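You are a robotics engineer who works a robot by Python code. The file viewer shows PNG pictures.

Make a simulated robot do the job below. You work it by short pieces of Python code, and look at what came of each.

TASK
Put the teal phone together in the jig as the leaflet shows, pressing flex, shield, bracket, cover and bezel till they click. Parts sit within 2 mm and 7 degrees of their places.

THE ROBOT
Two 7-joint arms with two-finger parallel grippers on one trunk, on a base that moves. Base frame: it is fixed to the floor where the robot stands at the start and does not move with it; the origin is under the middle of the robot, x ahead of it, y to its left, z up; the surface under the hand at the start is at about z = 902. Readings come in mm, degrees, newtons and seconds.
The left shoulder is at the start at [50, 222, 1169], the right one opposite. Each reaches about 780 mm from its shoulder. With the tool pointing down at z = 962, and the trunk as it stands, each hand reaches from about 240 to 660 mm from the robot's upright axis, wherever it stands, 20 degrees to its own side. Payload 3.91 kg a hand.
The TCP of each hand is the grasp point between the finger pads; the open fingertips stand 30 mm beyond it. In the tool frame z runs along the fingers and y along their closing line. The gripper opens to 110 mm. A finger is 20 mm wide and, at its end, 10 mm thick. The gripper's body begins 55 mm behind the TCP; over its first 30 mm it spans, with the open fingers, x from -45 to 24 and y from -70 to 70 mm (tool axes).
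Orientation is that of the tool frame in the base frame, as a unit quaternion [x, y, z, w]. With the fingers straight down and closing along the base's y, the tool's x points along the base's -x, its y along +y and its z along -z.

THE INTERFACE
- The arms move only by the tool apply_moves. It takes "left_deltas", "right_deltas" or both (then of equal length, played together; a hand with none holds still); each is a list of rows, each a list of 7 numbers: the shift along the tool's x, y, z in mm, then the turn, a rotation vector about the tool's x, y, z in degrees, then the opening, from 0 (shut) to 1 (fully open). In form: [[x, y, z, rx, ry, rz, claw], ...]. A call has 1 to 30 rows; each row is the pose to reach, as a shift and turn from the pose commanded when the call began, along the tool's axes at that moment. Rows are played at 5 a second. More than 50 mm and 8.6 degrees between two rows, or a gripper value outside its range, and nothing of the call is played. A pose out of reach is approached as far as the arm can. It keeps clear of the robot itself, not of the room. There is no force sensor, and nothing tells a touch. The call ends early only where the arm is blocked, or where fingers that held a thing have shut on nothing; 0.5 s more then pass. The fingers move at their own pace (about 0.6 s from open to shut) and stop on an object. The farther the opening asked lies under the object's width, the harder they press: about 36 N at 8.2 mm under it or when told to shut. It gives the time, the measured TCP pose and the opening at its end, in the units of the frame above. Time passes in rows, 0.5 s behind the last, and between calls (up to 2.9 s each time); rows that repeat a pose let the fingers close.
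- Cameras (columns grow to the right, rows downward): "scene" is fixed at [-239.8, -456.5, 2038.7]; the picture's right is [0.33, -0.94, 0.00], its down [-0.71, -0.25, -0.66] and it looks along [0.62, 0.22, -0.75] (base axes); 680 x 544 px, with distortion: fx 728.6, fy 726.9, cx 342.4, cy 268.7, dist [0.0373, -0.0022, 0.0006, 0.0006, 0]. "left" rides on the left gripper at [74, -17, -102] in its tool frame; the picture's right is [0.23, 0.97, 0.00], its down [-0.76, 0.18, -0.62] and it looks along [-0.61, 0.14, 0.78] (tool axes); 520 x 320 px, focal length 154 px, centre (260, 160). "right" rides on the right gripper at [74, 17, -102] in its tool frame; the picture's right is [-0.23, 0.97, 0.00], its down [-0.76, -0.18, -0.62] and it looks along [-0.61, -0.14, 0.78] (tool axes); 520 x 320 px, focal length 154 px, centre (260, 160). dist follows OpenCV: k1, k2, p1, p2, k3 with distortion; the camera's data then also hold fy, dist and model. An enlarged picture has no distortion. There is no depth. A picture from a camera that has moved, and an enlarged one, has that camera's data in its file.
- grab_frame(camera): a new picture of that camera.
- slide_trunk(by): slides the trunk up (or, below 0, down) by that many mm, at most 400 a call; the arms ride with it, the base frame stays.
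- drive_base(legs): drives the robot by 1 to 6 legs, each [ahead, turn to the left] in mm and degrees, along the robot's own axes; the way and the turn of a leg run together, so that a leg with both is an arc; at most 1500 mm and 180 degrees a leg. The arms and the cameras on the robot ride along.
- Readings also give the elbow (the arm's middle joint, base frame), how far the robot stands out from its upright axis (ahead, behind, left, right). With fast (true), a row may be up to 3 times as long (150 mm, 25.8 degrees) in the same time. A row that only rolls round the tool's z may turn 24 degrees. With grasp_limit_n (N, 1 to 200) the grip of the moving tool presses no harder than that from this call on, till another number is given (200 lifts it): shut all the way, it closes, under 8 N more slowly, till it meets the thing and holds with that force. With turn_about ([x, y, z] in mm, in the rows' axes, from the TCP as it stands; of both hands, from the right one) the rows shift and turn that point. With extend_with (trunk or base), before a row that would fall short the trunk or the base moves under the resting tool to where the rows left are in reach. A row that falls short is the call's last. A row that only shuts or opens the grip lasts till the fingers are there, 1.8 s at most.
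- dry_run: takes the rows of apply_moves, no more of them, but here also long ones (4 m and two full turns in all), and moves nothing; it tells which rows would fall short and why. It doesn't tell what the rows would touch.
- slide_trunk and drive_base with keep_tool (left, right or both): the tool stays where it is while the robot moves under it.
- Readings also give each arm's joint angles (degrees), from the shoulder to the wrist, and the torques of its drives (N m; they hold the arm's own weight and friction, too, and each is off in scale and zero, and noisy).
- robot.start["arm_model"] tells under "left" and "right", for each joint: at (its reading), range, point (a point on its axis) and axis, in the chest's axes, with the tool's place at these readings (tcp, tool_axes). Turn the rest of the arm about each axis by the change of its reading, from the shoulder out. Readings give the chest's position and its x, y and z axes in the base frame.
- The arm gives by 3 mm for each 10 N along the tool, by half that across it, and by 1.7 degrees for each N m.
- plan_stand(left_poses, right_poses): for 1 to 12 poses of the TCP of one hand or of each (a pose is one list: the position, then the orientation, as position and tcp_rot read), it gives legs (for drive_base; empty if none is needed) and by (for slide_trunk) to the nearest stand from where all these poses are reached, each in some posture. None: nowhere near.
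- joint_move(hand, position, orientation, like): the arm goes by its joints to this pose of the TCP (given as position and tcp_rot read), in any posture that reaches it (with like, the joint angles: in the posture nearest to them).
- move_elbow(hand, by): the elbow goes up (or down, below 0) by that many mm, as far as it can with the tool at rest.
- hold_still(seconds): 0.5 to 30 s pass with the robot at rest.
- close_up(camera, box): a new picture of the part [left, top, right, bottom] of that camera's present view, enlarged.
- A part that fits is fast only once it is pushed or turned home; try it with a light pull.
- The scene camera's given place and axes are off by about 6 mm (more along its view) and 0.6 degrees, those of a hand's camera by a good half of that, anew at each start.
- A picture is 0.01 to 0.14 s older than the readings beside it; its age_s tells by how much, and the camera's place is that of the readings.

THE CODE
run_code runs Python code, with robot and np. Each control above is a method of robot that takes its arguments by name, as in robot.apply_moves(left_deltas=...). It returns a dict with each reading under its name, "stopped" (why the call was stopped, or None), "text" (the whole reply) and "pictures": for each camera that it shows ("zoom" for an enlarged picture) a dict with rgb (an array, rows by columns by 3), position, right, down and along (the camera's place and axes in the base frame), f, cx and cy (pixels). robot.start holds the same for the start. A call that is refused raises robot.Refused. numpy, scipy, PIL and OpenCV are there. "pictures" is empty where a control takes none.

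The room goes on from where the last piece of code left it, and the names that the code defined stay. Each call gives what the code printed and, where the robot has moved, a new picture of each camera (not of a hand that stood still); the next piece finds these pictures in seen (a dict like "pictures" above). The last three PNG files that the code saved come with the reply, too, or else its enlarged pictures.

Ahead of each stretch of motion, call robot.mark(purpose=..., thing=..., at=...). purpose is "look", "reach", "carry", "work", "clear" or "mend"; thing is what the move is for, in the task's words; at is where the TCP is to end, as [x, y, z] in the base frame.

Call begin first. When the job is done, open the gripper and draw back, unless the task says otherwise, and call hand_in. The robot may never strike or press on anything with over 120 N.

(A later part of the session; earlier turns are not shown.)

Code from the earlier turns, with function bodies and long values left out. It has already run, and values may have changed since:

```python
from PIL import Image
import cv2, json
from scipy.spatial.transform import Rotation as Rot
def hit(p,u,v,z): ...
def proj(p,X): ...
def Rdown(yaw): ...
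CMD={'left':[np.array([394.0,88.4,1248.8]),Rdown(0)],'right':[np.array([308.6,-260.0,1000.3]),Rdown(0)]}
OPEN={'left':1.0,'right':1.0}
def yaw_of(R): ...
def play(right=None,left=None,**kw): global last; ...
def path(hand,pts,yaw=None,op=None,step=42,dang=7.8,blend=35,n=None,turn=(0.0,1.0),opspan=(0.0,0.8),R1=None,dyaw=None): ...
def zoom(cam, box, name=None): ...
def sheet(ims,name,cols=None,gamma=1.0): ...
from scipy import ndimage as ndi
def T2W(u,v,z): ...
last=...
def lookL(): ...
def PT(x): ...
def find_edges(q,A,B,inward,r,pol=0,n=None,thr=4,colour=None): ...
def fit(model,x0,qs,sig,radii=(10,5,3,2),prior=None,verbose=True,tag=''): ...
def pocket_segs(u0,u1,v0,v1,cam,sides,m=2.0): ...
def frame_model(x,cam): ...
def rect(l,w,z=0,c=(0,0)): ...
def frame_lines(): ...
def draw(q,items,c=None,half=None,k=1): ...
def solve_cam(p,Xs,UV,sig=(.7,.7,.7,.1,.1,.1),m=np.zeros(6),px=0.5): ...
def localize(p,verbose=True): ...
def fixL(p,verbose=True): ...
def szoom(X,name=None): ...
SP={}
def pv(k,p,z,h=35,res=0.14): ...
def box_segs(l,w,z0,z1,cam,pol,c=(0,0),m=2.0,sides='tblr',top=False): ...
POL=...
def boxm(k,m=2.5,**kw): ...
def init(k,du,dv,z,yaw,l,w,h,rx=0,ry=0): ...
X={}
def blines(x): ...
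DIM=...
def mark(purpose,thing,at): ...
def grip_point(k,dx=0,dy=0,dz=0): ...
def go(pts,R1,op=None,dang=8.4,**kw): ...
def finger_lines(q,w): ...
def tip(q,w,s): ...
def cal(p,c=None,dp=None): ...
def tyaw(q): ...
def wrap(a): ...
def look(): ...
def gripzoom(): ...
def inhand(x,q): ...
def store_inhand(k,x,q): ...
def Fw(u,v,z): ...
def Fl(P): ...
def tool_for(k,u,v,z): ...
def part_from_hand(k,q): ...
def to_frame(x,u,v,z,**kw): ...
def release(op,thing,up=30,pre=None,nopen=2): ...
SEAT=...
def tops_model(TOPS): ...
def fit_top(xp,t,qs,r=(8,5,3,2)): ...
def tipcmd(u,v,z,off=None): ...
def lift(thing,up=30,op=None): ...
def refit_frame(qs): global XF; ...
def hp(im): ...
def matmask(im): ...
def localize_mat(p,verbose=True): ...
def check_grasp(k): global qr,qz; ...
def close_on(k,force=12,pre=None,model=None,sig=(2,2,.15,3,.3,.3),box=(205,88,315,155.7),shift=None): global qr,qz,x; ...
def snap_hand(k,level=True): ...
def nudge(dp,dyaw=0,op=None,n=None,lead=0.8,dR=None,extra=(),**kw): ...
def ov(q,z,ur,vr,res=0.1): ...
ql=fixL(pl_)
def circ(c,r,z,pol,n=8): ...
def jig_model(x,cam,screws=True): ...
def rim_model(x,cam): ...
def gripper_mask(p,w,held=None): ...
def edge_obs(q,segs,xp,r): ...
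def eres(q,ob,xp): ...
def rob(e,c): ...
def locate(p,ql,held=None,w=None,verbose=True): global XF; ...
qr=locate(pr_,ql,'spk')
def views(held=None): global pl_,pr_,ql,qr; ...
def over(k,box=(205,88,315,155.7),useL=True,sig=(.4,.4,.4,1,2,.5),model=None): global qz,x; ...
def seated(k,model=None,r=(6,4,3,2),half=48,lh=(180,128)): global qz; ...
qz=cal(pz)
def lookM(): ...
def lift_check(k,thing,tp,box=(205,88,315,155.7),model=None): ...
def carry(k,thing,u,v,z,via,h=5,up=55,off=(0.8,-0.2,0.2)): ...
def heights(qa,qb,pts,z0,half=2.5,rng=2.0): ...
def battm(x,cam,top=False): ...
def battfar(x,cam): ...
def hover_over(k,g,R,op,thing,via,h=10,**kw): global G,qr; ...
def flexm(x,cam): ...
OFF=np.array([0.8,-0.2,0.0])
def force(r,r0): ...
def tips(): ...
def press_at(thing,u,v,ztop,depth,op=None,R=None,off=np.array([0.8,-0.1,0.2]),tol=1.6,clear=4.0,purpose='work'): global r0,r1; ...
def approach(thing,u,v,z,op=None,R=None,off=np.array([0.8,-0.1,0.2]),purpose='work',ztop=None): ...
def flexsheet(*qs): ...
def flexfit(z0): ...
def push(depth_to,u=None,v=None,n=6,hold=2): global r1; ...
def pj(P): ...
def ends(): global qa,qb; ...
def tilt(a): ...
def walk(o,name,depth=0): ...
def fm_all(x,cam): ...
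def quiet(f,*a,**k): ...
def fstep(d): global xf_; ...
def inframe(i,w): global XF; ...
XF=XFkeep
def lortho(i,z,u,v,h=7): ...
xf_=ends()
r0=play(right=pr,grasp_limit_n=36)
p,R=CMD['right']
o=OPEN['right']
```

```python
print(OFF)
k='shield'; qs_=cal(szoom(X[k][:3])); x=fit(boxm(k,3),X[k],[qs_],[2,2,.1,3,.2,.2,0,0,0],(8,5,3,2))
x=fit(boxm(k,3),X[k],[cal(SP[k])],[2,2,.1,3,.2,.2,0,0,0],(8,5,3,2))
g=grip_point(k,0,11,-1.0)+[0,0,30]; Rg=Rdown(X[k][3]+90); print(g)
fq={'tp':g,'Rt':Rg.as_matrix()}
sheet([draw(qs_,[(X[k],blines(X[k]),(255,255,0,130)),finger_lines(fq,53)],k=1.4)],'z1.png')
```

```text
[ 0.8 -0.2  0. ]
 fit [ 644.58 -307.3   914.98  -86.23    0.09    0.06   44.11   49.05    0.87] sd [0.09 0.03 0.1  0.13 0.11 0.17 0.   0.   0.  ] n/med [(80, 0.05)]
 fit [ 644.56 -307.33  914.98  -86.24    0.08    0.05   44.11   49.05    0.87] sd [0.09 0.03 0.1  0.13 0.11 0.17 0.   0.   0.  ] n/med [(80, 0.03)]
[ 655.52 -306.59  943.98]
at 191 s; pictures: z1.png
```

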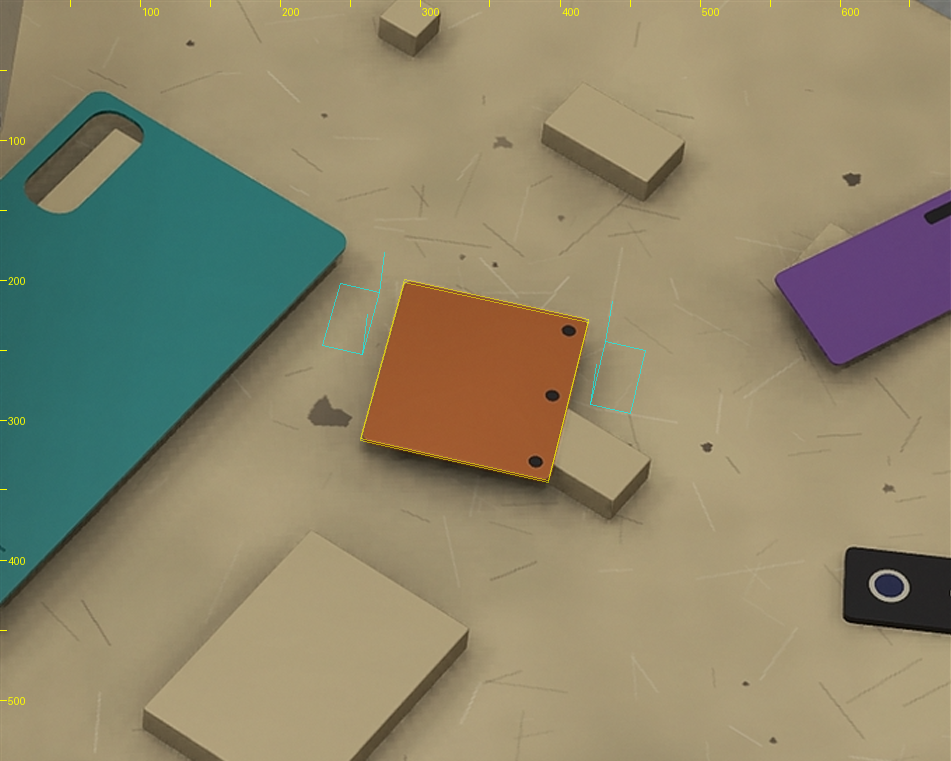

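```python
p=CMD['right'][0]
d,dy=hover_over('shield',g,Rg,54,'shield',[p+[0,0,45]],h=9)
```

```text
right t 194.0 pos [ 654.4 -304.8  953.8] cmd [ 654.72 -306.39  952.98] yaw 3.55 (cmd 3.75) tilt [-0.    0.11] w 52.2 stop None
   q [96.8, 55.3, -104.5, 91.5, 93.8, -81.0, 34.3] tau [10.85, -0.29, 5.47, -0.18, -0.07, 0.06, -0.01] elb [417.4, -466.0, 1186.6]
on mat 78 px 0.18 tool [ 654.94 -305.56  953.52] yaw 3.60 tilt [-0.04  0.04] - cmd [0.22 0.84 0.54]
   off grasp [-0.58  1.04  9.54] in tool [ 0.52  1.08 -9.54] rot [-0.04 -0.04  0.15]
at 194 s; pictures: scene, right, z1.png
```

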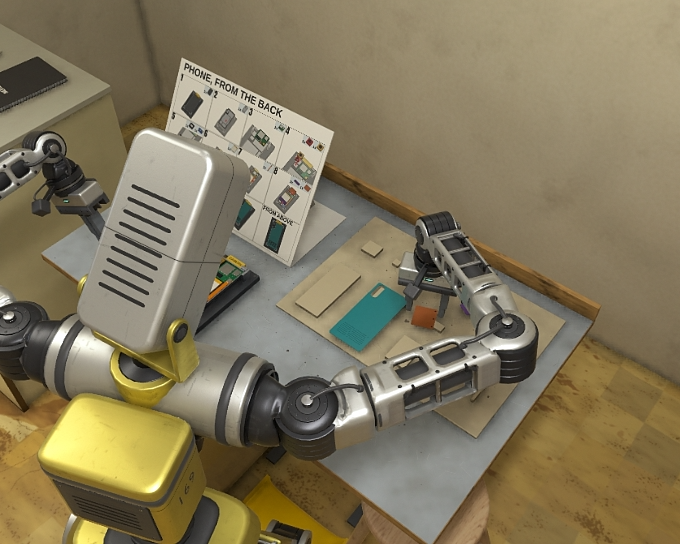

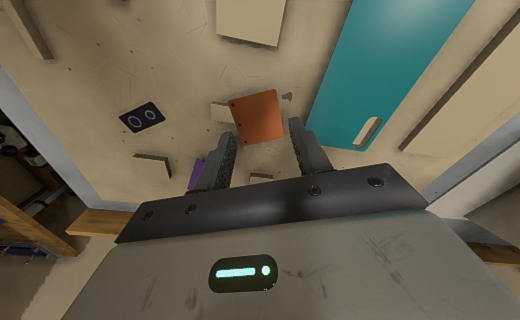

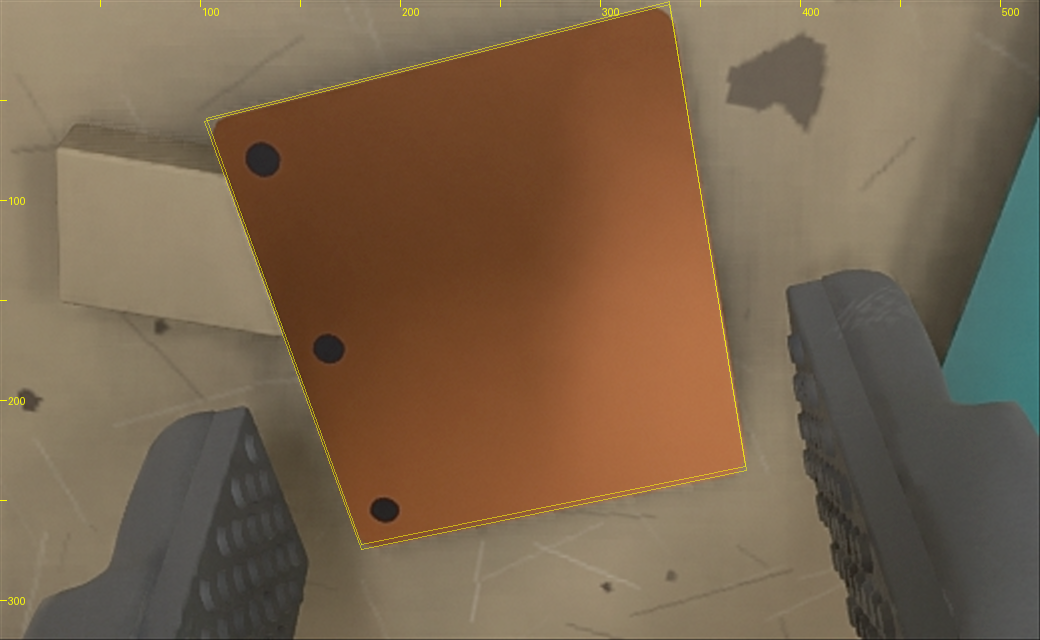

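```python
nudge(d*[1,.6,1],dy); d,dy=check_grasp('shield')
pa=zoom('scene',[235,155,335,235]); Image.fromarray(pa['rgb']).resize((1190,954),Image.BICUBIC).save('z2.png')
```

```text
right t 195.0 pos [ 656.6 -307.4  943.8] cmd [ 655.3  -307.02  943.44] yaw 4.01 (cmd 3.89) tilt [-0.11 -0.  ] w 52.2 stop None
   q [95.5, 54.9, -104.7, 90.7, 93.2, -79.8, 33.4] tau [10.85, -1.04, 5.57, -0.13, -0.05, 0.06, 0.03] elb [418.2, -465.3, 1182.6]
on mat 70 px 0.2 tool [ 656.9  -306.46  943.44] yaw 4.13 tilt [-0.    0.09] - cmd [ 1.6   0.56 -0.01]
   off grasp [ 1.38  0.14 -0.55] in tool [-1.38  0.04  0.55] rot [-0.09 -0.   -0.39]
at 195 s; pictures: scene, right, z1.png, z2.png
```

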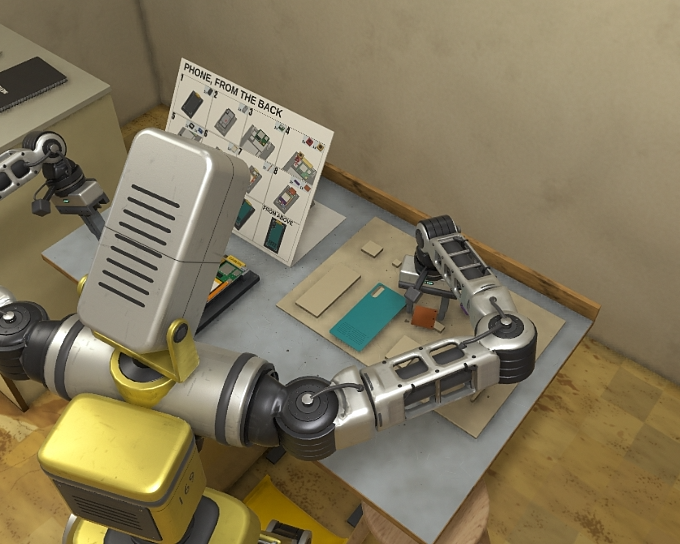

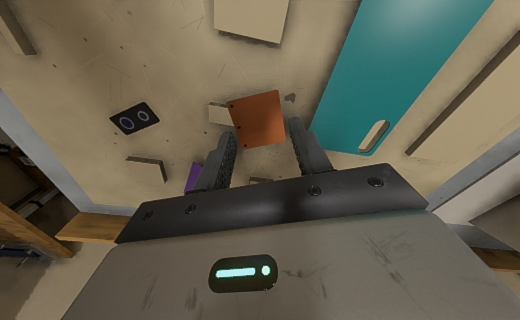

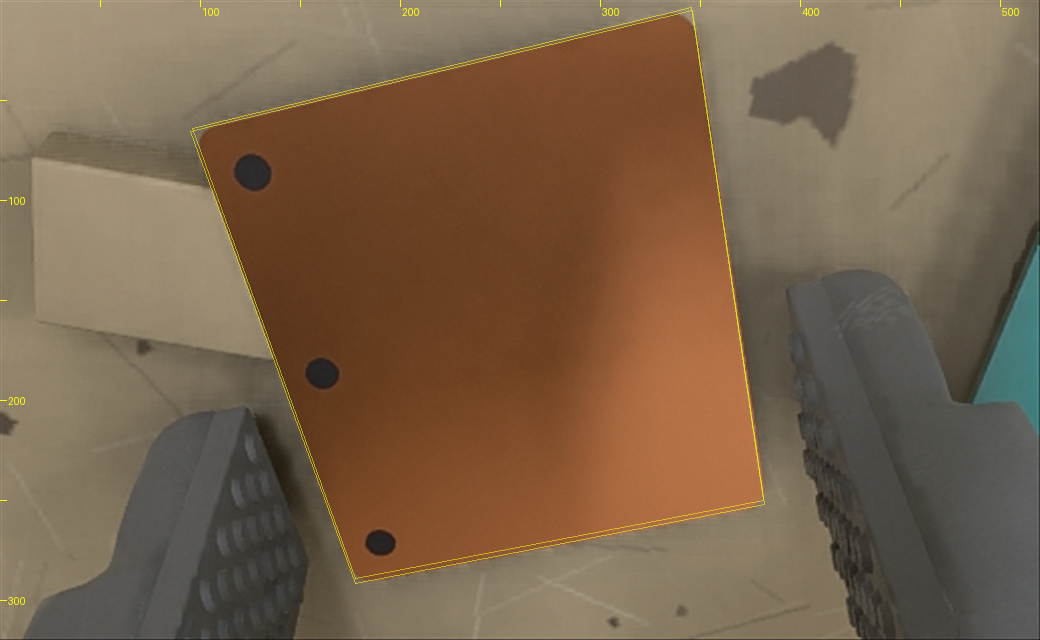

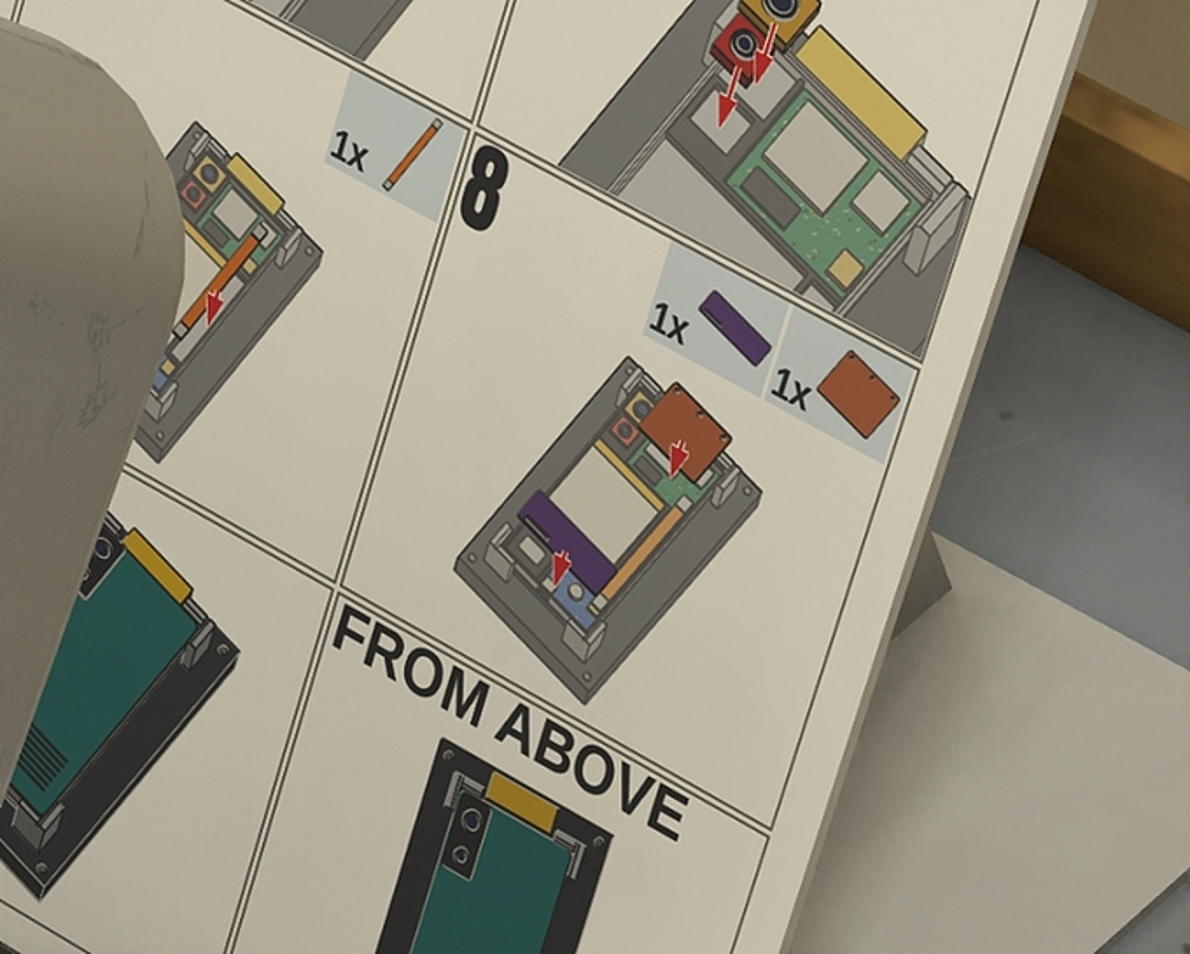

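```python
SB=(200,82,320,155.8)
close_on('shield',15,box=SB,shift=[0,0,0.5])
tp,Rt=tool_for('shield',56.3,-10.8,7.2); print(tp,yaw_of(Rt))
print(lift_check('shield','shield',tp,box=SB))
```

```text
right t 196.2 pos [ 656.4 -305.4  943.1] cmd [ 655.3  -307.02  943.94] yaw 4.01 (cmd 3.89) tilt [-0.11 -0.  ] w 43.4 stop None
   q [95.6, 54.9, -104.6, 90.7, 93.2, -79.9, 33.4] tau [11.08, -0.51, 5.66, -0.11, 0.01, 0.0, 0.02] elb [418.2, -465.3, 1182.6]
on mat 71 px 0.16 tool [ 656.94 -306.35  943.62] yaw 4.14 tilt [0.01 0.06] - cmd [ 1.64  0.67 -0.32]
 fit [ 644.46 -307.16  915.17  -86.06   -0.12   -0.07   44.     49.      0.8 ] sd [0.04 0.03 0.1  0.08 0.13 0.21 0.   0.   0.  ] n/med [(86, 0.14)]
   in hand: underside centre [12.51  0.05 -1.55] yaw -90.19 normal [-0.13  0.13]
[612.47 109.83 963.88] 71.01084115194577
right t 197.2 pos [ 655.8 -306.4  960.4] cmd [ 655.3  -307.02  959.94] yaw 4.01 (cmd 3.89) tilt [-0.11 -0.  ] w 43.4 stop None
   q [97.0, 55.3, -103.6, 91.1, 94.0, -82.0, 33.3] tau [11.19, -0.66, 5.67, -0.29, 0.03, -0.08, 0.0] elb [419.2, -464.2, 1188.7]
 fit [ 645.46 -307.6   930.75  -86.09   -0.21    0.16   44.     49.      0.8 ] sd [0.05 0.02 0.12 0.08 0.16 0.29 0.   0.   0.  ] n/med [(84, 0.1)]
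   in hand: underside centre [12.57  0.06 -1.66] yaw -90.16 normal [-0.25  0.02]
True
at 197 s; pictures: scene, right, z1.png
```

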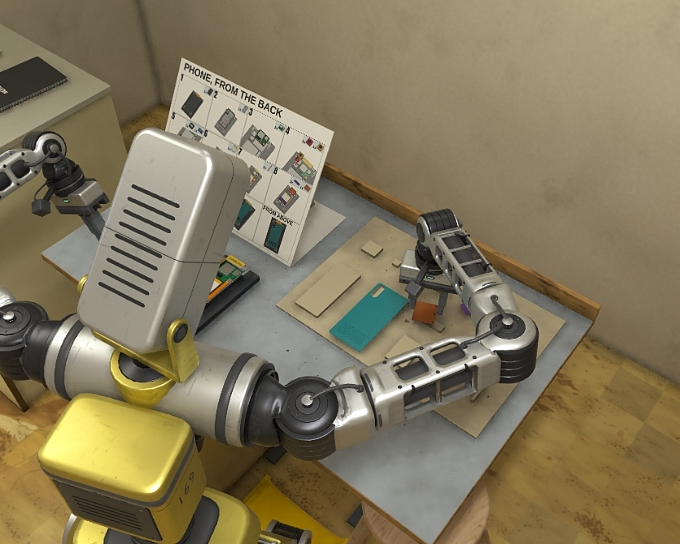

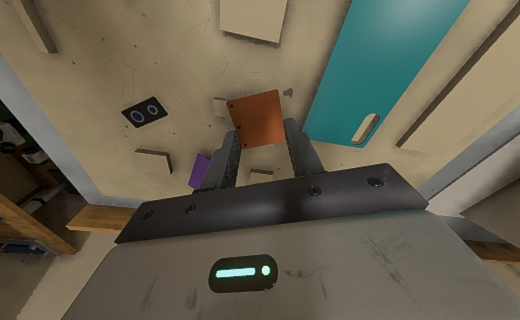

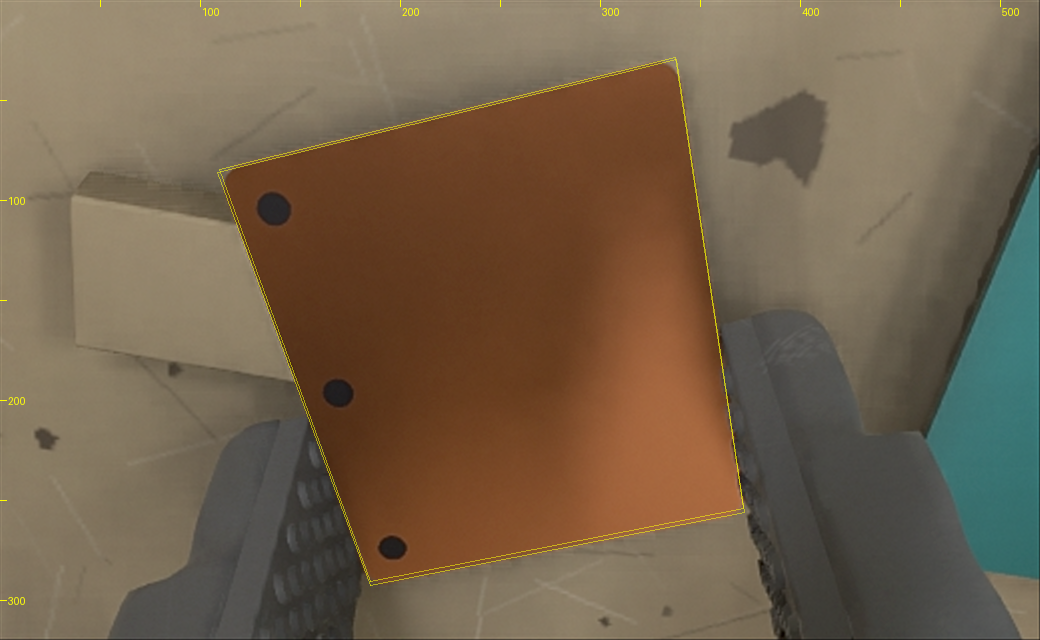

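```python
snap_hand('shield')
carry('shield','shield',56.3,-10.8,7.6,[T2W(570,130,1015)],h=4,up=40); x=over('shield',SB)
```

```text
right t 200.8 pos [612.8 110.7 968.2] cmd [611.67 110.1  968.05] yaw 70.62 (cmd 70.82) tilt [ 0.07 -0.09] w 43.4 stop None
   q [94.0, -9.6, -98.6, 61.7, 97.7, -83.8, 2.4] tau [12.77, 0.14, 4.67, -0.49, -0.08, -0.01, 0.03] elb [507.5, -157.9, 1187.5]
located [(96, 0.19), (65, 0.09), (64, 0.14), (6, 0.08)] tool [612.91 109.63 968.1 ] yaw 70.60 - cmd [ 1.24 -0.47  0.05] frame in jig [0.15 0.45] -0.00
   by hand [ 56.81 -10.75  11.45] yaw -0.17 tips [56.9   1.75  9.9 ]
 fit [608.58  97.66 940.14 -19.7   -0.39  -0.14  44.    49.     0.8 ] sd [0.03 0.03 0.04 0.09 0.09 0.12 0.   0.   0.  ] n/med [(66, 0.25), (57, 0.21)]
   in hand: underside centre [12.73  0.17 -2.04] yaw -90.30 normal [-0.4   0.01]
   in frame [ 56.69 -10.98  11.94] yaw -0.46
at 201 s; pictures: scene, right, z1.png
```

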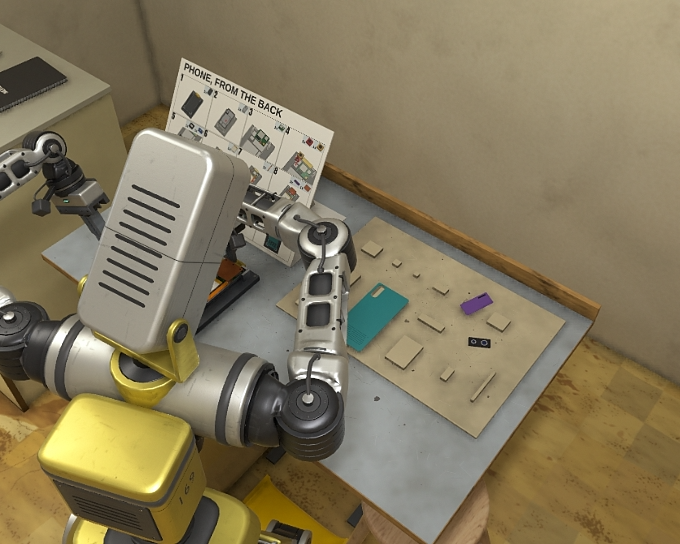

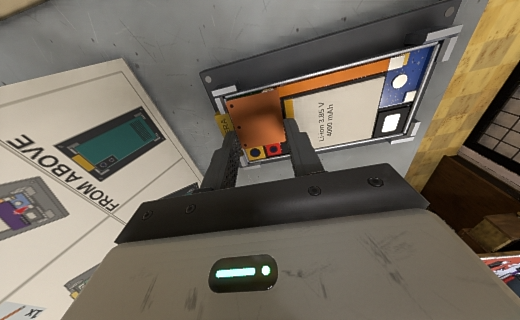

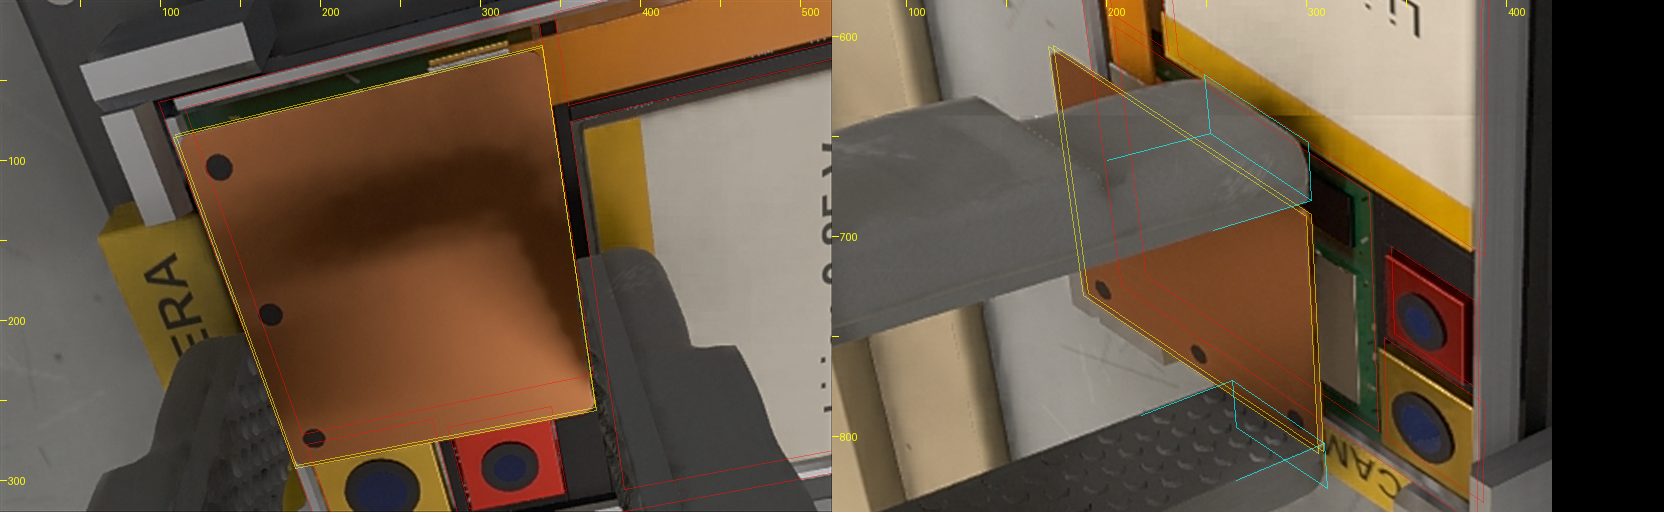

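```python
nudge(T2W(-0.35,0.1,-3.8),0.2,n=3); x=over('shield',SB)
```

```text
right t 201.6 pos [611.7 110.  964.7] cmd [611.37 110.31 964.25] yaw 71.13 (cmd 71.02) tilt [ 0.07 -0.09] w 43.4 stop None
   q [93.6, -9.5, -98.7, 62.0, 97.4, -83.5, 2.1] tau [12.38, 0.18, 4.65, -0.85, -0.11, 0.05, -0.03] elb [508.3, -157.1, 1184.9]
located [(90, 0.16), (69, 0.1), (68, 0.14), (6, 0.19)] tool [612.11 109.94 964.55] yaw 71.13 - cmd [ 0.74 -0.37  0.29] frame in jig [0.15 0.48] -0.01
   by hand [ 56.07 -10.78   7.91] yaw 0.38 tips [56.04  1.72  6.35]
 fit [608.29  97.78 936.29 -18.7   -0.52  -0.18  44.    49.     0.8 ] sd [0.05 0.03 0.04 0.1  0.1  0.13 0.   0.   0.  ] n/med [(69, 0.47), (53, 0.22)]
   in hand: underside centre [12.7  -0.27 -1.72] yaw -89.83 normal [-0.43  0.06]
   in frame [ 56.39 -10.97   8.09] yaw 0.55
at 202 s; pictures: scene, right, z1.png
```

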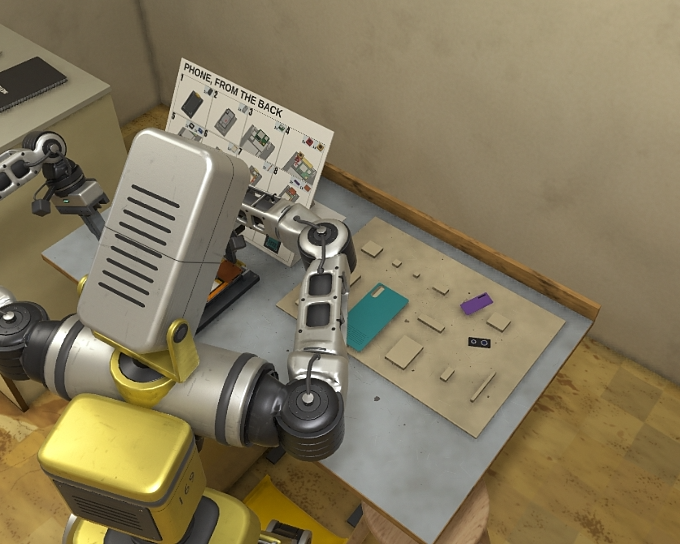

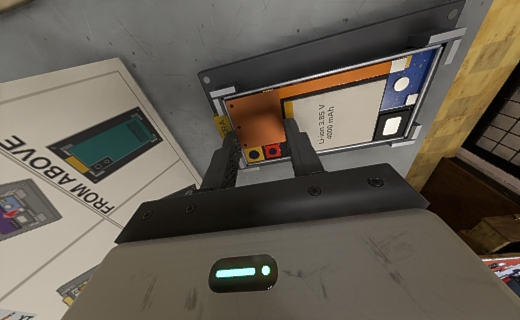

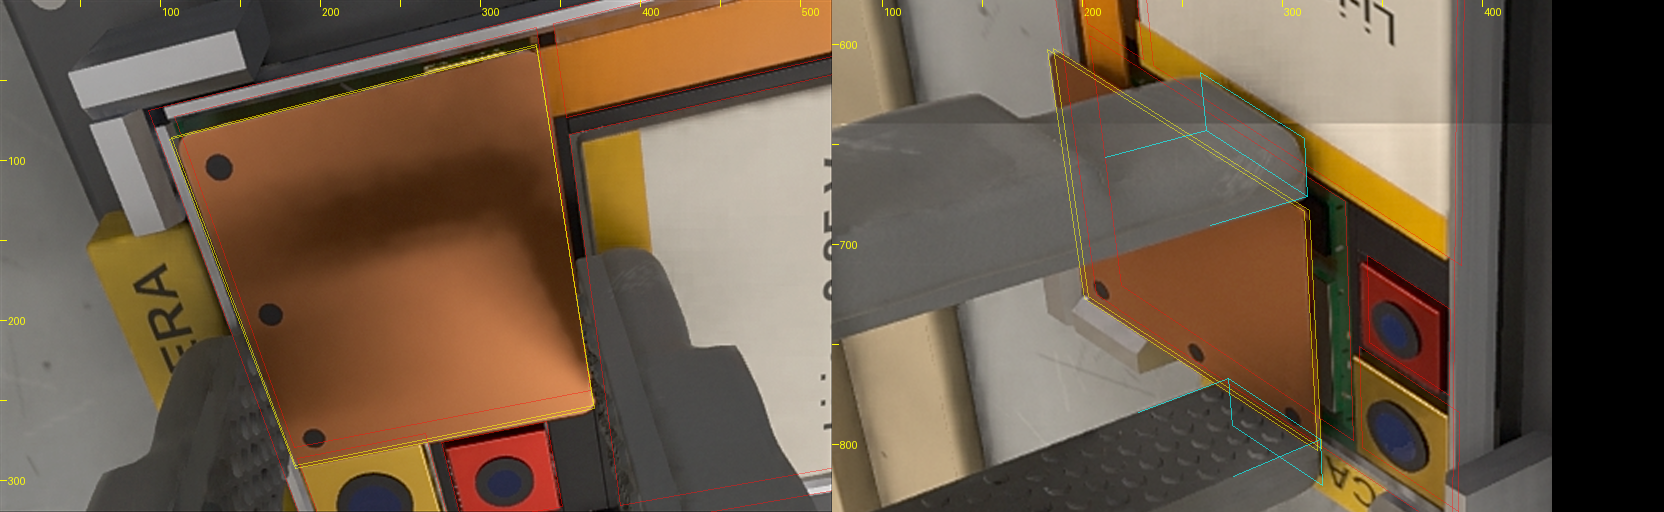

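```python
release(52,'shield',up=14,nopen=3)
SEAT['shield']=(56.5,-11,5.2); x=seated('shield',r=(10,6,3,2)); xs=x.copy()
```

```text
right t 203.4 pos [611.5 110.2 977.9] cmd [611.37 110.31 978.25] yaw 71.13 (cmd 71.02) tilt [ 0.07 -0.09] w 52.3 stop None
   q [94.7, -9.5, -97.5, 62.0, 98.0, -84.9, 2.1] tau [12.83, 0.95, 4.94, -0.52, -0.02, -0.06, 0.0] elb [508.1, -158.1, 1189.9]
located [(114, 0.17), (88, 0.12), (79, 0.14), (8, 0.11)] tool [611.99 110.35 977.28] yaw 71.09 - cmd [ 0.62  0.04 -0.97] frame in jig [0.15 0.47] -0.01
 fit [608.59  98.74 933.98 -17.87  -0.89  -0.67  44.    49.     0.8 ] sd [0.04 0.04 0.05 0.13 0.12 0.15 0.   0.   0.  ] n/med [(46, 0.61), (47, 0.24)]
   in frame [56.34 -9.97  5.78] seat (56.5, -11, 5.2) yaw 1.37 tilt [-0.89 -0.67]
at 203 s; pictures: scene, right, z1.png
```

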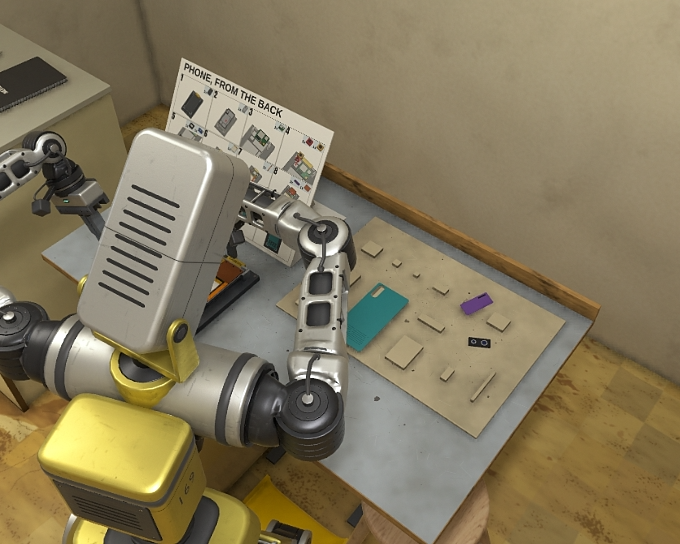

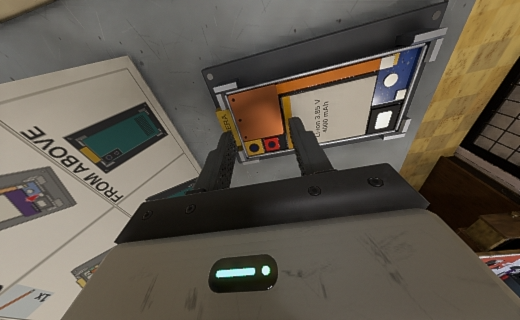

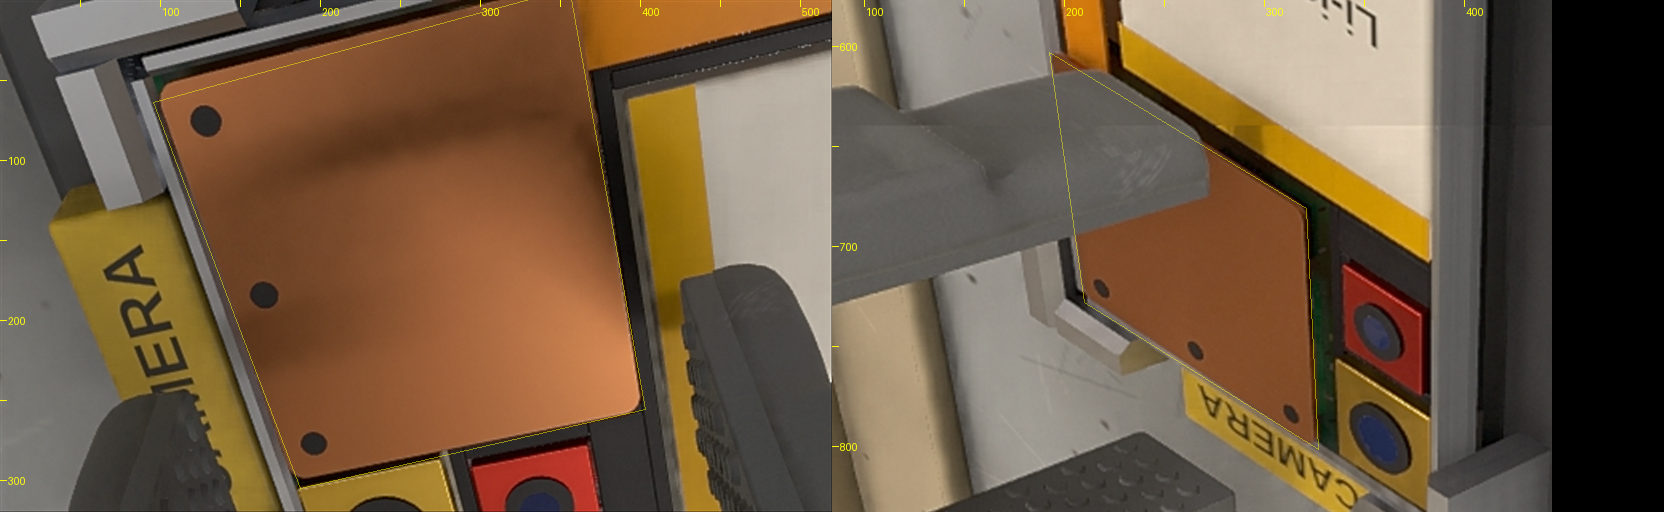

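```python
def blob(q,P,rad=4.0):
    uv=proj(q,P); s=q['f']/np.dot(P-q['position'],q['along']); r=int(rad*s)+2; u0,v0=int(uv[0])-r,int(uv[1])-r
    if u0<0 or v0<0: return None
    w=q['rgb'][v0:v0+2*r+1,u0:u0+2*r+1].astype(float); g=cv2.GaussianBlur(w[...,0]-w[...,2]*0.5,(0,0),0.7); th=(np.percentile(g,2)+np.median(g))/2
    lab,n=ndi.label(g<th); best=None
    for i in range(1,n+1):
        m=lab==i
        if m[0].any() or m[-1].any() or m[:,0].any() or m[:,-1].any() or m.sum()<0.15*s*s*10: continue
        m=ndi.binary_dilation(m,iterations=1); wt=np.clip(np.median(g)-g,0,None)*m; c=np.array(ndi.center_of_mass(wt))[::-1]+[u0,v0]
        if best is None or np.linalg.norm(c-uv)<np.linalg.norm(best-uv): best=c
    return best
def tri2(obs):
    A_=np.zeros((3,3)); b_=np.zeros(3); rs=[]
    for q,uv in obs:
        d=q['along']+q['right']*(uv[0]-q['cx'])/q['f']+q['down']*(uv[1]-q['cy'])/q['f']; d/=np.linalg.norm(d); Pn=np.eye(3)-np.outer(d,d); A_+=Pn; b_+=Pn@q['position']; rs.append((Pn,q['position']))
    P_=np.linalg.solve(A_,b_); return P_,max(np.linalg.norm(Pn@(P_-c)) for Pn,c in rs)
def rzoom(P,half=43.3):
    u,v=(proj(qr,P)-[qr['cx'],qr['cy']])/3+[260,160]; v=max(v,half*0.6154)
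    pz=zoom('right',[u-half,v-half*0.6154,u+half,v+half*0.6154]); pz['mask']=gripper_mask(pz,last['right_gripper_width']); return cal(pz)
def dots(z=6.2):
    global qz
    qz=rzoom(Fw(60,-12,z),50); out=[]
    for v in (9.5,-11,-31.5):
        P_=Fw(74.5,v,z); a,b=blob(qz,P_),blob(ql,P_)
        if a is not None and b is not None: P_,e=tri2([(qz,a),(ql,b)]); out.append(Fl(P_)); print('dot',Fl(P_),'%.2f'%e)
        else: print('dot',v,'R',None if a is None else Fl(hit(qz,a,XF[2]+z)),'L',None if b is None else Fl(hit(ql,b,XF[2]+z)))
    return np.array(out)
D0=dots()
xf_[:]=np.r_[Fw(-6,-30.3,4.2),XF[3]+0.3,0,0,DIM['flex']]
x=fit(lambda x,c:flexm(x,c)[:2]+flexm(x,c)[5:],xf_,[qr,rzoom(Fw(-35,-30,4)),ql],[1,1,1.5,2,.3,2,0,0,0],(6,4,3,2)); print(Fl(x[:3]))
sheet([draw(qz,[],k=1.6),draw(ql,[],Fw(50,-11,5),(180,128),2)],'z1.png',2,0.8)
```

```text
dot [74.33  9.23  6.36] 0.00
dot [ 74.41 -10.75   6.39] 0.01
dot [ 74.47 -30.72   6.45] 0.04
 fit [543.02 100.6  932.36 -18.17   0.11   0.15 108.     8.     0.6 ] sd [0.05 0.08 0.14 0.16 0.28 0.25 0.   0.   0.  ] n/med [(30, 0.25), (26, 0.76), (30, 0.66)]
[ -6.17 -29.82   4.16]
at 203 s; pictures: z1.png
```

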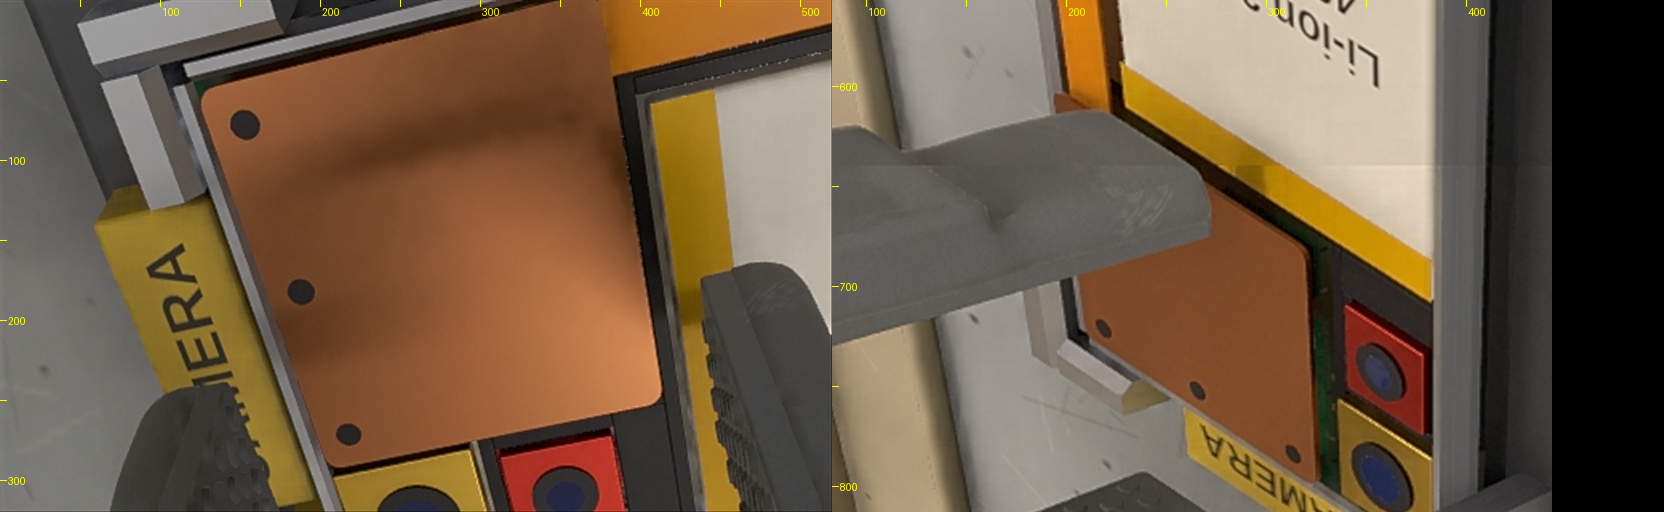

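```python
p,R=CMD['right']; e=tipcmd(56.4,-10.8,7.6,np.array([0.8,-0.2,0.2])); mark('work','shield',e-[0,0,3])
pr=path('right',[e+[0,0,9],e+[0,0,1.2]],op=0,step=8,blend=6,opspan=(0,0.5)); pr+=[(e,R,0)]
r0=play(right=pr); views(); views(); print(tips()); D0=dots()
sheet([draw(qz,[],k=1.6),draw(ql,[],Fw(50,-11,5),(180,128),2)],'z1.png',2,0.8)
```

```text
right t 204.9 pos [608.2  98.2 965.3] cmd [607.57  98.13 965.6 ] yaw 71.13 (cmd 71.02) tilt [ 0.16 -0.03] w 24.5 stop None
   q [93.7, -6.6, -98.2, 66.7, 96.6, -83.5, 3.9] tau [12.78, 0.21, 5.07, -0.71, -0.05, -0.02, 0.01] elb [511.1, -170.1, 1188.2]
located [(63, 0.18), (63, 0.1), (74, 0.21), (10, 0.08)] tool [607.99  98.2  964.86] yaw 71.12 - cmd [ 0.42  0.06 -0.74] frame in jig [0.12 0.48] -0.02
located [(63, 0.18), (63, 0.1), (75, 0.21), (10, 0.09)] tool [607.98  98.19 964.87] yaw 71.12 - cmd [ 0.41  0.06 -0.73] frame in jig [0.11 0.48] -0.02
[ 56.09 -10.68   6.67]
Traceback (most recent call last):
  File "code160", line 3, in <module>
    r0=play(right=pr); views(); views(); print(tips()); D0=dots()
                                                           ~~~~^^
  File "code159", line 26, in dots
    else: print('dot',v,'R',None if a is None else Fl(hit(qz,a,XF[2]+z)),'L',None if b is None else Fl(hit(ql,b,XF[2]+z)))
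                                                                                                       ~~~^^^^^^^^^^^^^^
TypeError: hit() missing 1 required positional argument: 'z'
at 206 s; pictures: scene, right, 1885_zoom.png, 1886_zoom.png, 1887_zoom.png
```

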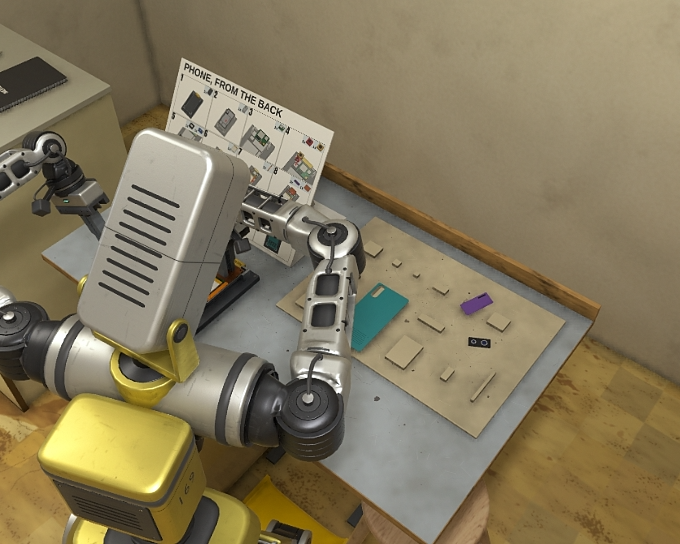

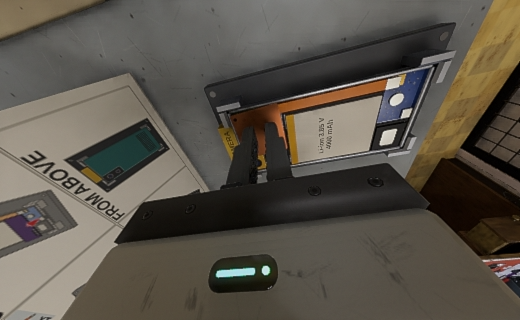

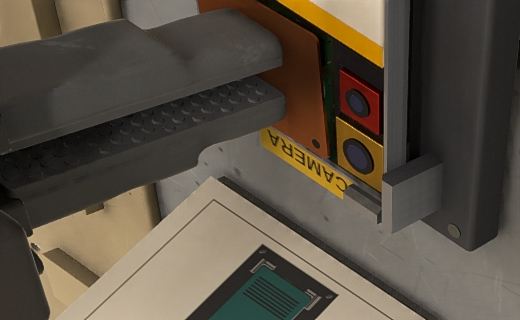

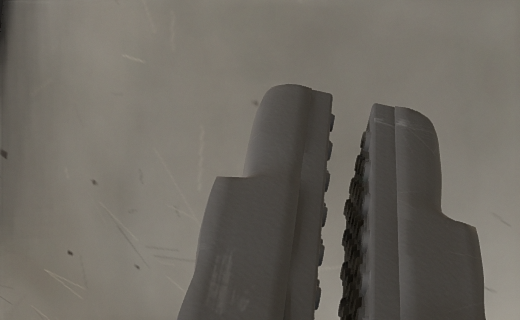

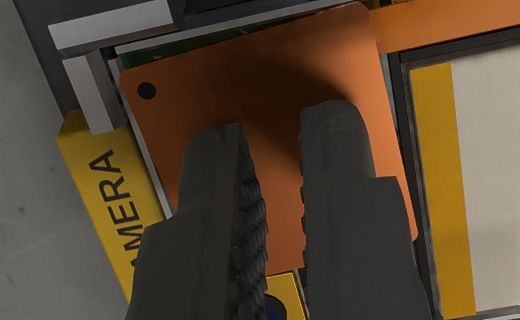

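```python
def shz(z=5.7):
    global qz
    qz=rzoom(Fw(60,-16,z),50); a=blob(qz,Fw(74.5,-30.8,z)); b=blob(ql,Fw(74.4,9.2,z))
    if a is None or b is None: return a,b
    zs=np.arange(3,8,0.01); dd=[np.linalg.norm(hit(qz,*a,XF[2]+z_)-hit(ql,*b,XF[2]+z_)) for z_ in zs]; z_=zs[np.argmin(np.abs(np.array(dd)-39.95))]
    A_,B_=Fl(hit(qz,*a,XF[2]+z_)),Fl(hit(ql,*b,XF[2]+z_)); return np.r_[(A_+B_)/2-[18,0,0],np.degrees((A_[0]-B_[0])/40)]
def platem(x,cam):
    return box_segs(10,8,1.2,1.2,cam,(-0.6,0,0.8),m=1,top=True,sides='t')+box_segs(26,8,0,0.6,cam,POL['flex'],c=(20,0),m=1,sides='lr')
def flexend(z0=3.5):
    x=fit(platem,[*Fw(-55,-30.6,z0),XF[3]+0.4,0,0],[rzoom(Fw(-40,-30,4)),ql],[1,1,1.5,.3,.2,.5],(8,5,3,2),verbose=False); return Fl(x[:3])
def sstep(d,n=1):
    p,R=CMD['right']; quiet(play,right=[(p+np.array(d)*(i+1)/n,R,OPEN['right']) for i in range(n)]); quiet(views); quiet(views)
    print('t %.1f'%last['clock'],'w',last['right_gripper_width'],'give %.2f'%(qr['tp'][2]-CMD['right'][0][2]),'F',force(last,r0),'tips',tips(),'shield',shz(min(6.3,max(tips()[2],4.8))),'flex',flexend())
print(shz(6.3),flexend())
for i in range(2): sstep([0,0,-1.6])
sheet([draw(qz,[],k=1.6),draw(ql,[],Fw(50,-11,5),(180,128),2)],'z1.png',2,0.8)
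```

```text
[56.77 -9.71  6.32  3.59] [-54.95 -30.59   4.02]
t 206.4 w 0.0 give 0.62 F [-1.27 -1.7  -1.75] tips [ 56.67 -10.18   6.42] shield [56.71 -8.84  6.17  4.93] flex [-54.95 -30.6    4.06]
t 206.8 w 0.0 give 1.93 F [ 0.27  0.99 -6.61] tips [ 56.58 -10.25   6.13] shield [56.6  -8.88  5.89  5.01] flex [-54.96 -30.51   4.32]
at 207 s; pictures: scene, z1.png
```

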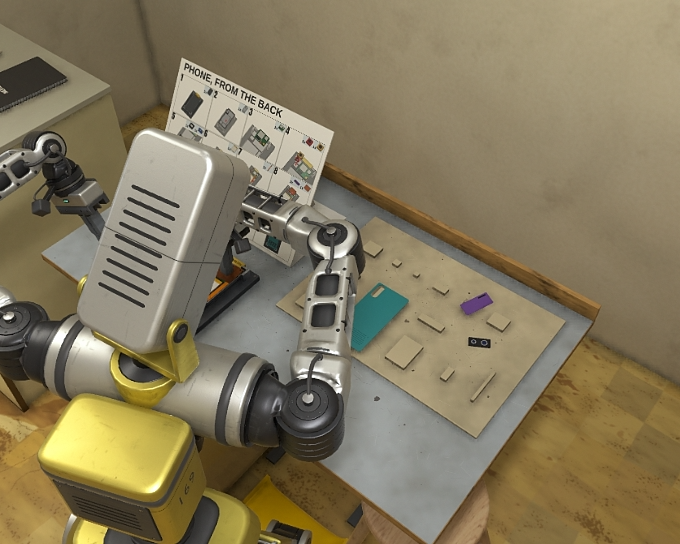

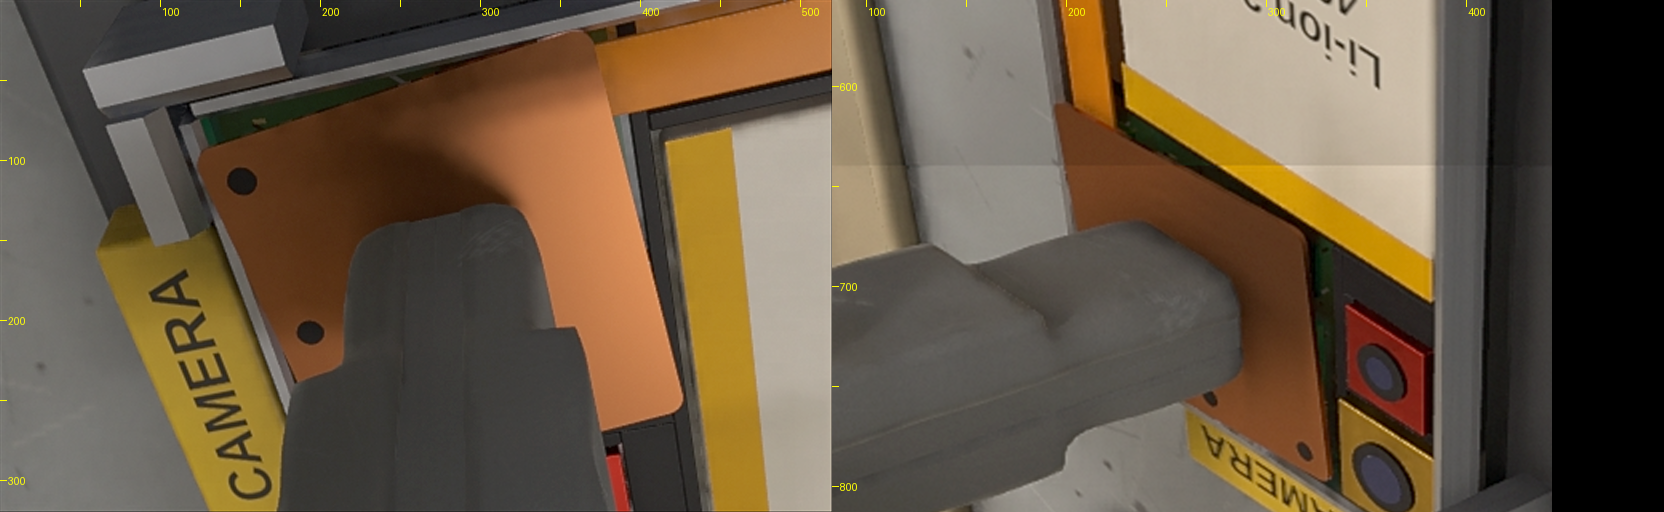

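```python
def shz(z=5.7):
    global qz
    qz=rzoom(Fw(60,-16,z),50); a=blob(qz,Fw(74.8,-30.3,z),5); b=blob(ql,Fw(74.0,9.7,z),4)
    if a is None or b is None: return a,b
    zs=np.arange(3,8,0.01); dd=[np.linalg.norm(hit(qz,*a,XF[2]+z_)-hit(ql,*b,XF[2]+z_)) for z_ in zs]; z_=zs[np.argmin(np.abs(np.array(dd)-39.95))]
    A_,B_=Fl(hit(qz,*a,XF[2]+z_)),Fl(hit(ql,*b,XF[2]+z_)); th=(A_[0]-B_[0])/40; return np.r_[(A_+B_)/2-[18*np.cos(th),18*np.sin(th),0],np.degrees(th)]
p,R=CMD['right']; mark('mend','shield',p+[0,0,1.6])
def Rz(a): return Rot.from_euler('z',a,degrees=True)
play(right=[(p+[0,0,1.6],R,0),(p+T2W(-0.1,-0.1,1.6),Rz(-1.6)*R,0),(p+T2W(-0.15,-0.2,1.6),Rz(-3.6)*R,0),(p+T2W(-0.2,-0.3,1.6),Rz(-5)*R,0)])
views(); views(); print('give',qr['tp'][2]-CMD['right'][0][2],force(last,r0),tips(),shz(5.9),flexend())
sheet([draw(qz,[],k=1.6),draw(ql,[],Fw(50,-11,5),(180,128),2)],'z1.png',2,0.8)
```

```text
right t 207.9 pos [608.   97.8 964.7] cmd [607.28  97.92 964.  ] yaw 65.92 (cmd 66.02) tilt [ 0.22 -0.13] w 0.0 stop None
   q [93.5, -6.7, -98.2, 66.3, 96.4, -83.6, 8.8] tau [11.37, -0.09, 4.48, -0.68, 0.02, 0.01, 0.07] elb [512.2, -172.2, 1182.8]
located [(76, 0.29), (73, 0.09), (90, 0.21), (8, 0.16)] tool [607.94  98.13 964.18] yaw 66.75 - cmd [0.66 0.22 0.18] frame in jig [-0.44  0.33] -0.15
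located [(76, 0.28), (74, 0.1), (90, 0.18), (8, 0.17)] tool [607.94  98.13 964.18] yaw 66.75 - cmd [0.66 0.22 0.18] frame in jig [-0.45  0.32] -0.17
give 0.18204126421471756 [ 0.04  0.71 -3.29] [ 56.71 -10.47   5.98] [ 56.57 -10.62   5.64   4.97] [-54.99 -30.17   4.58]
at 208 s; pictures: scene, right, z1.png
```

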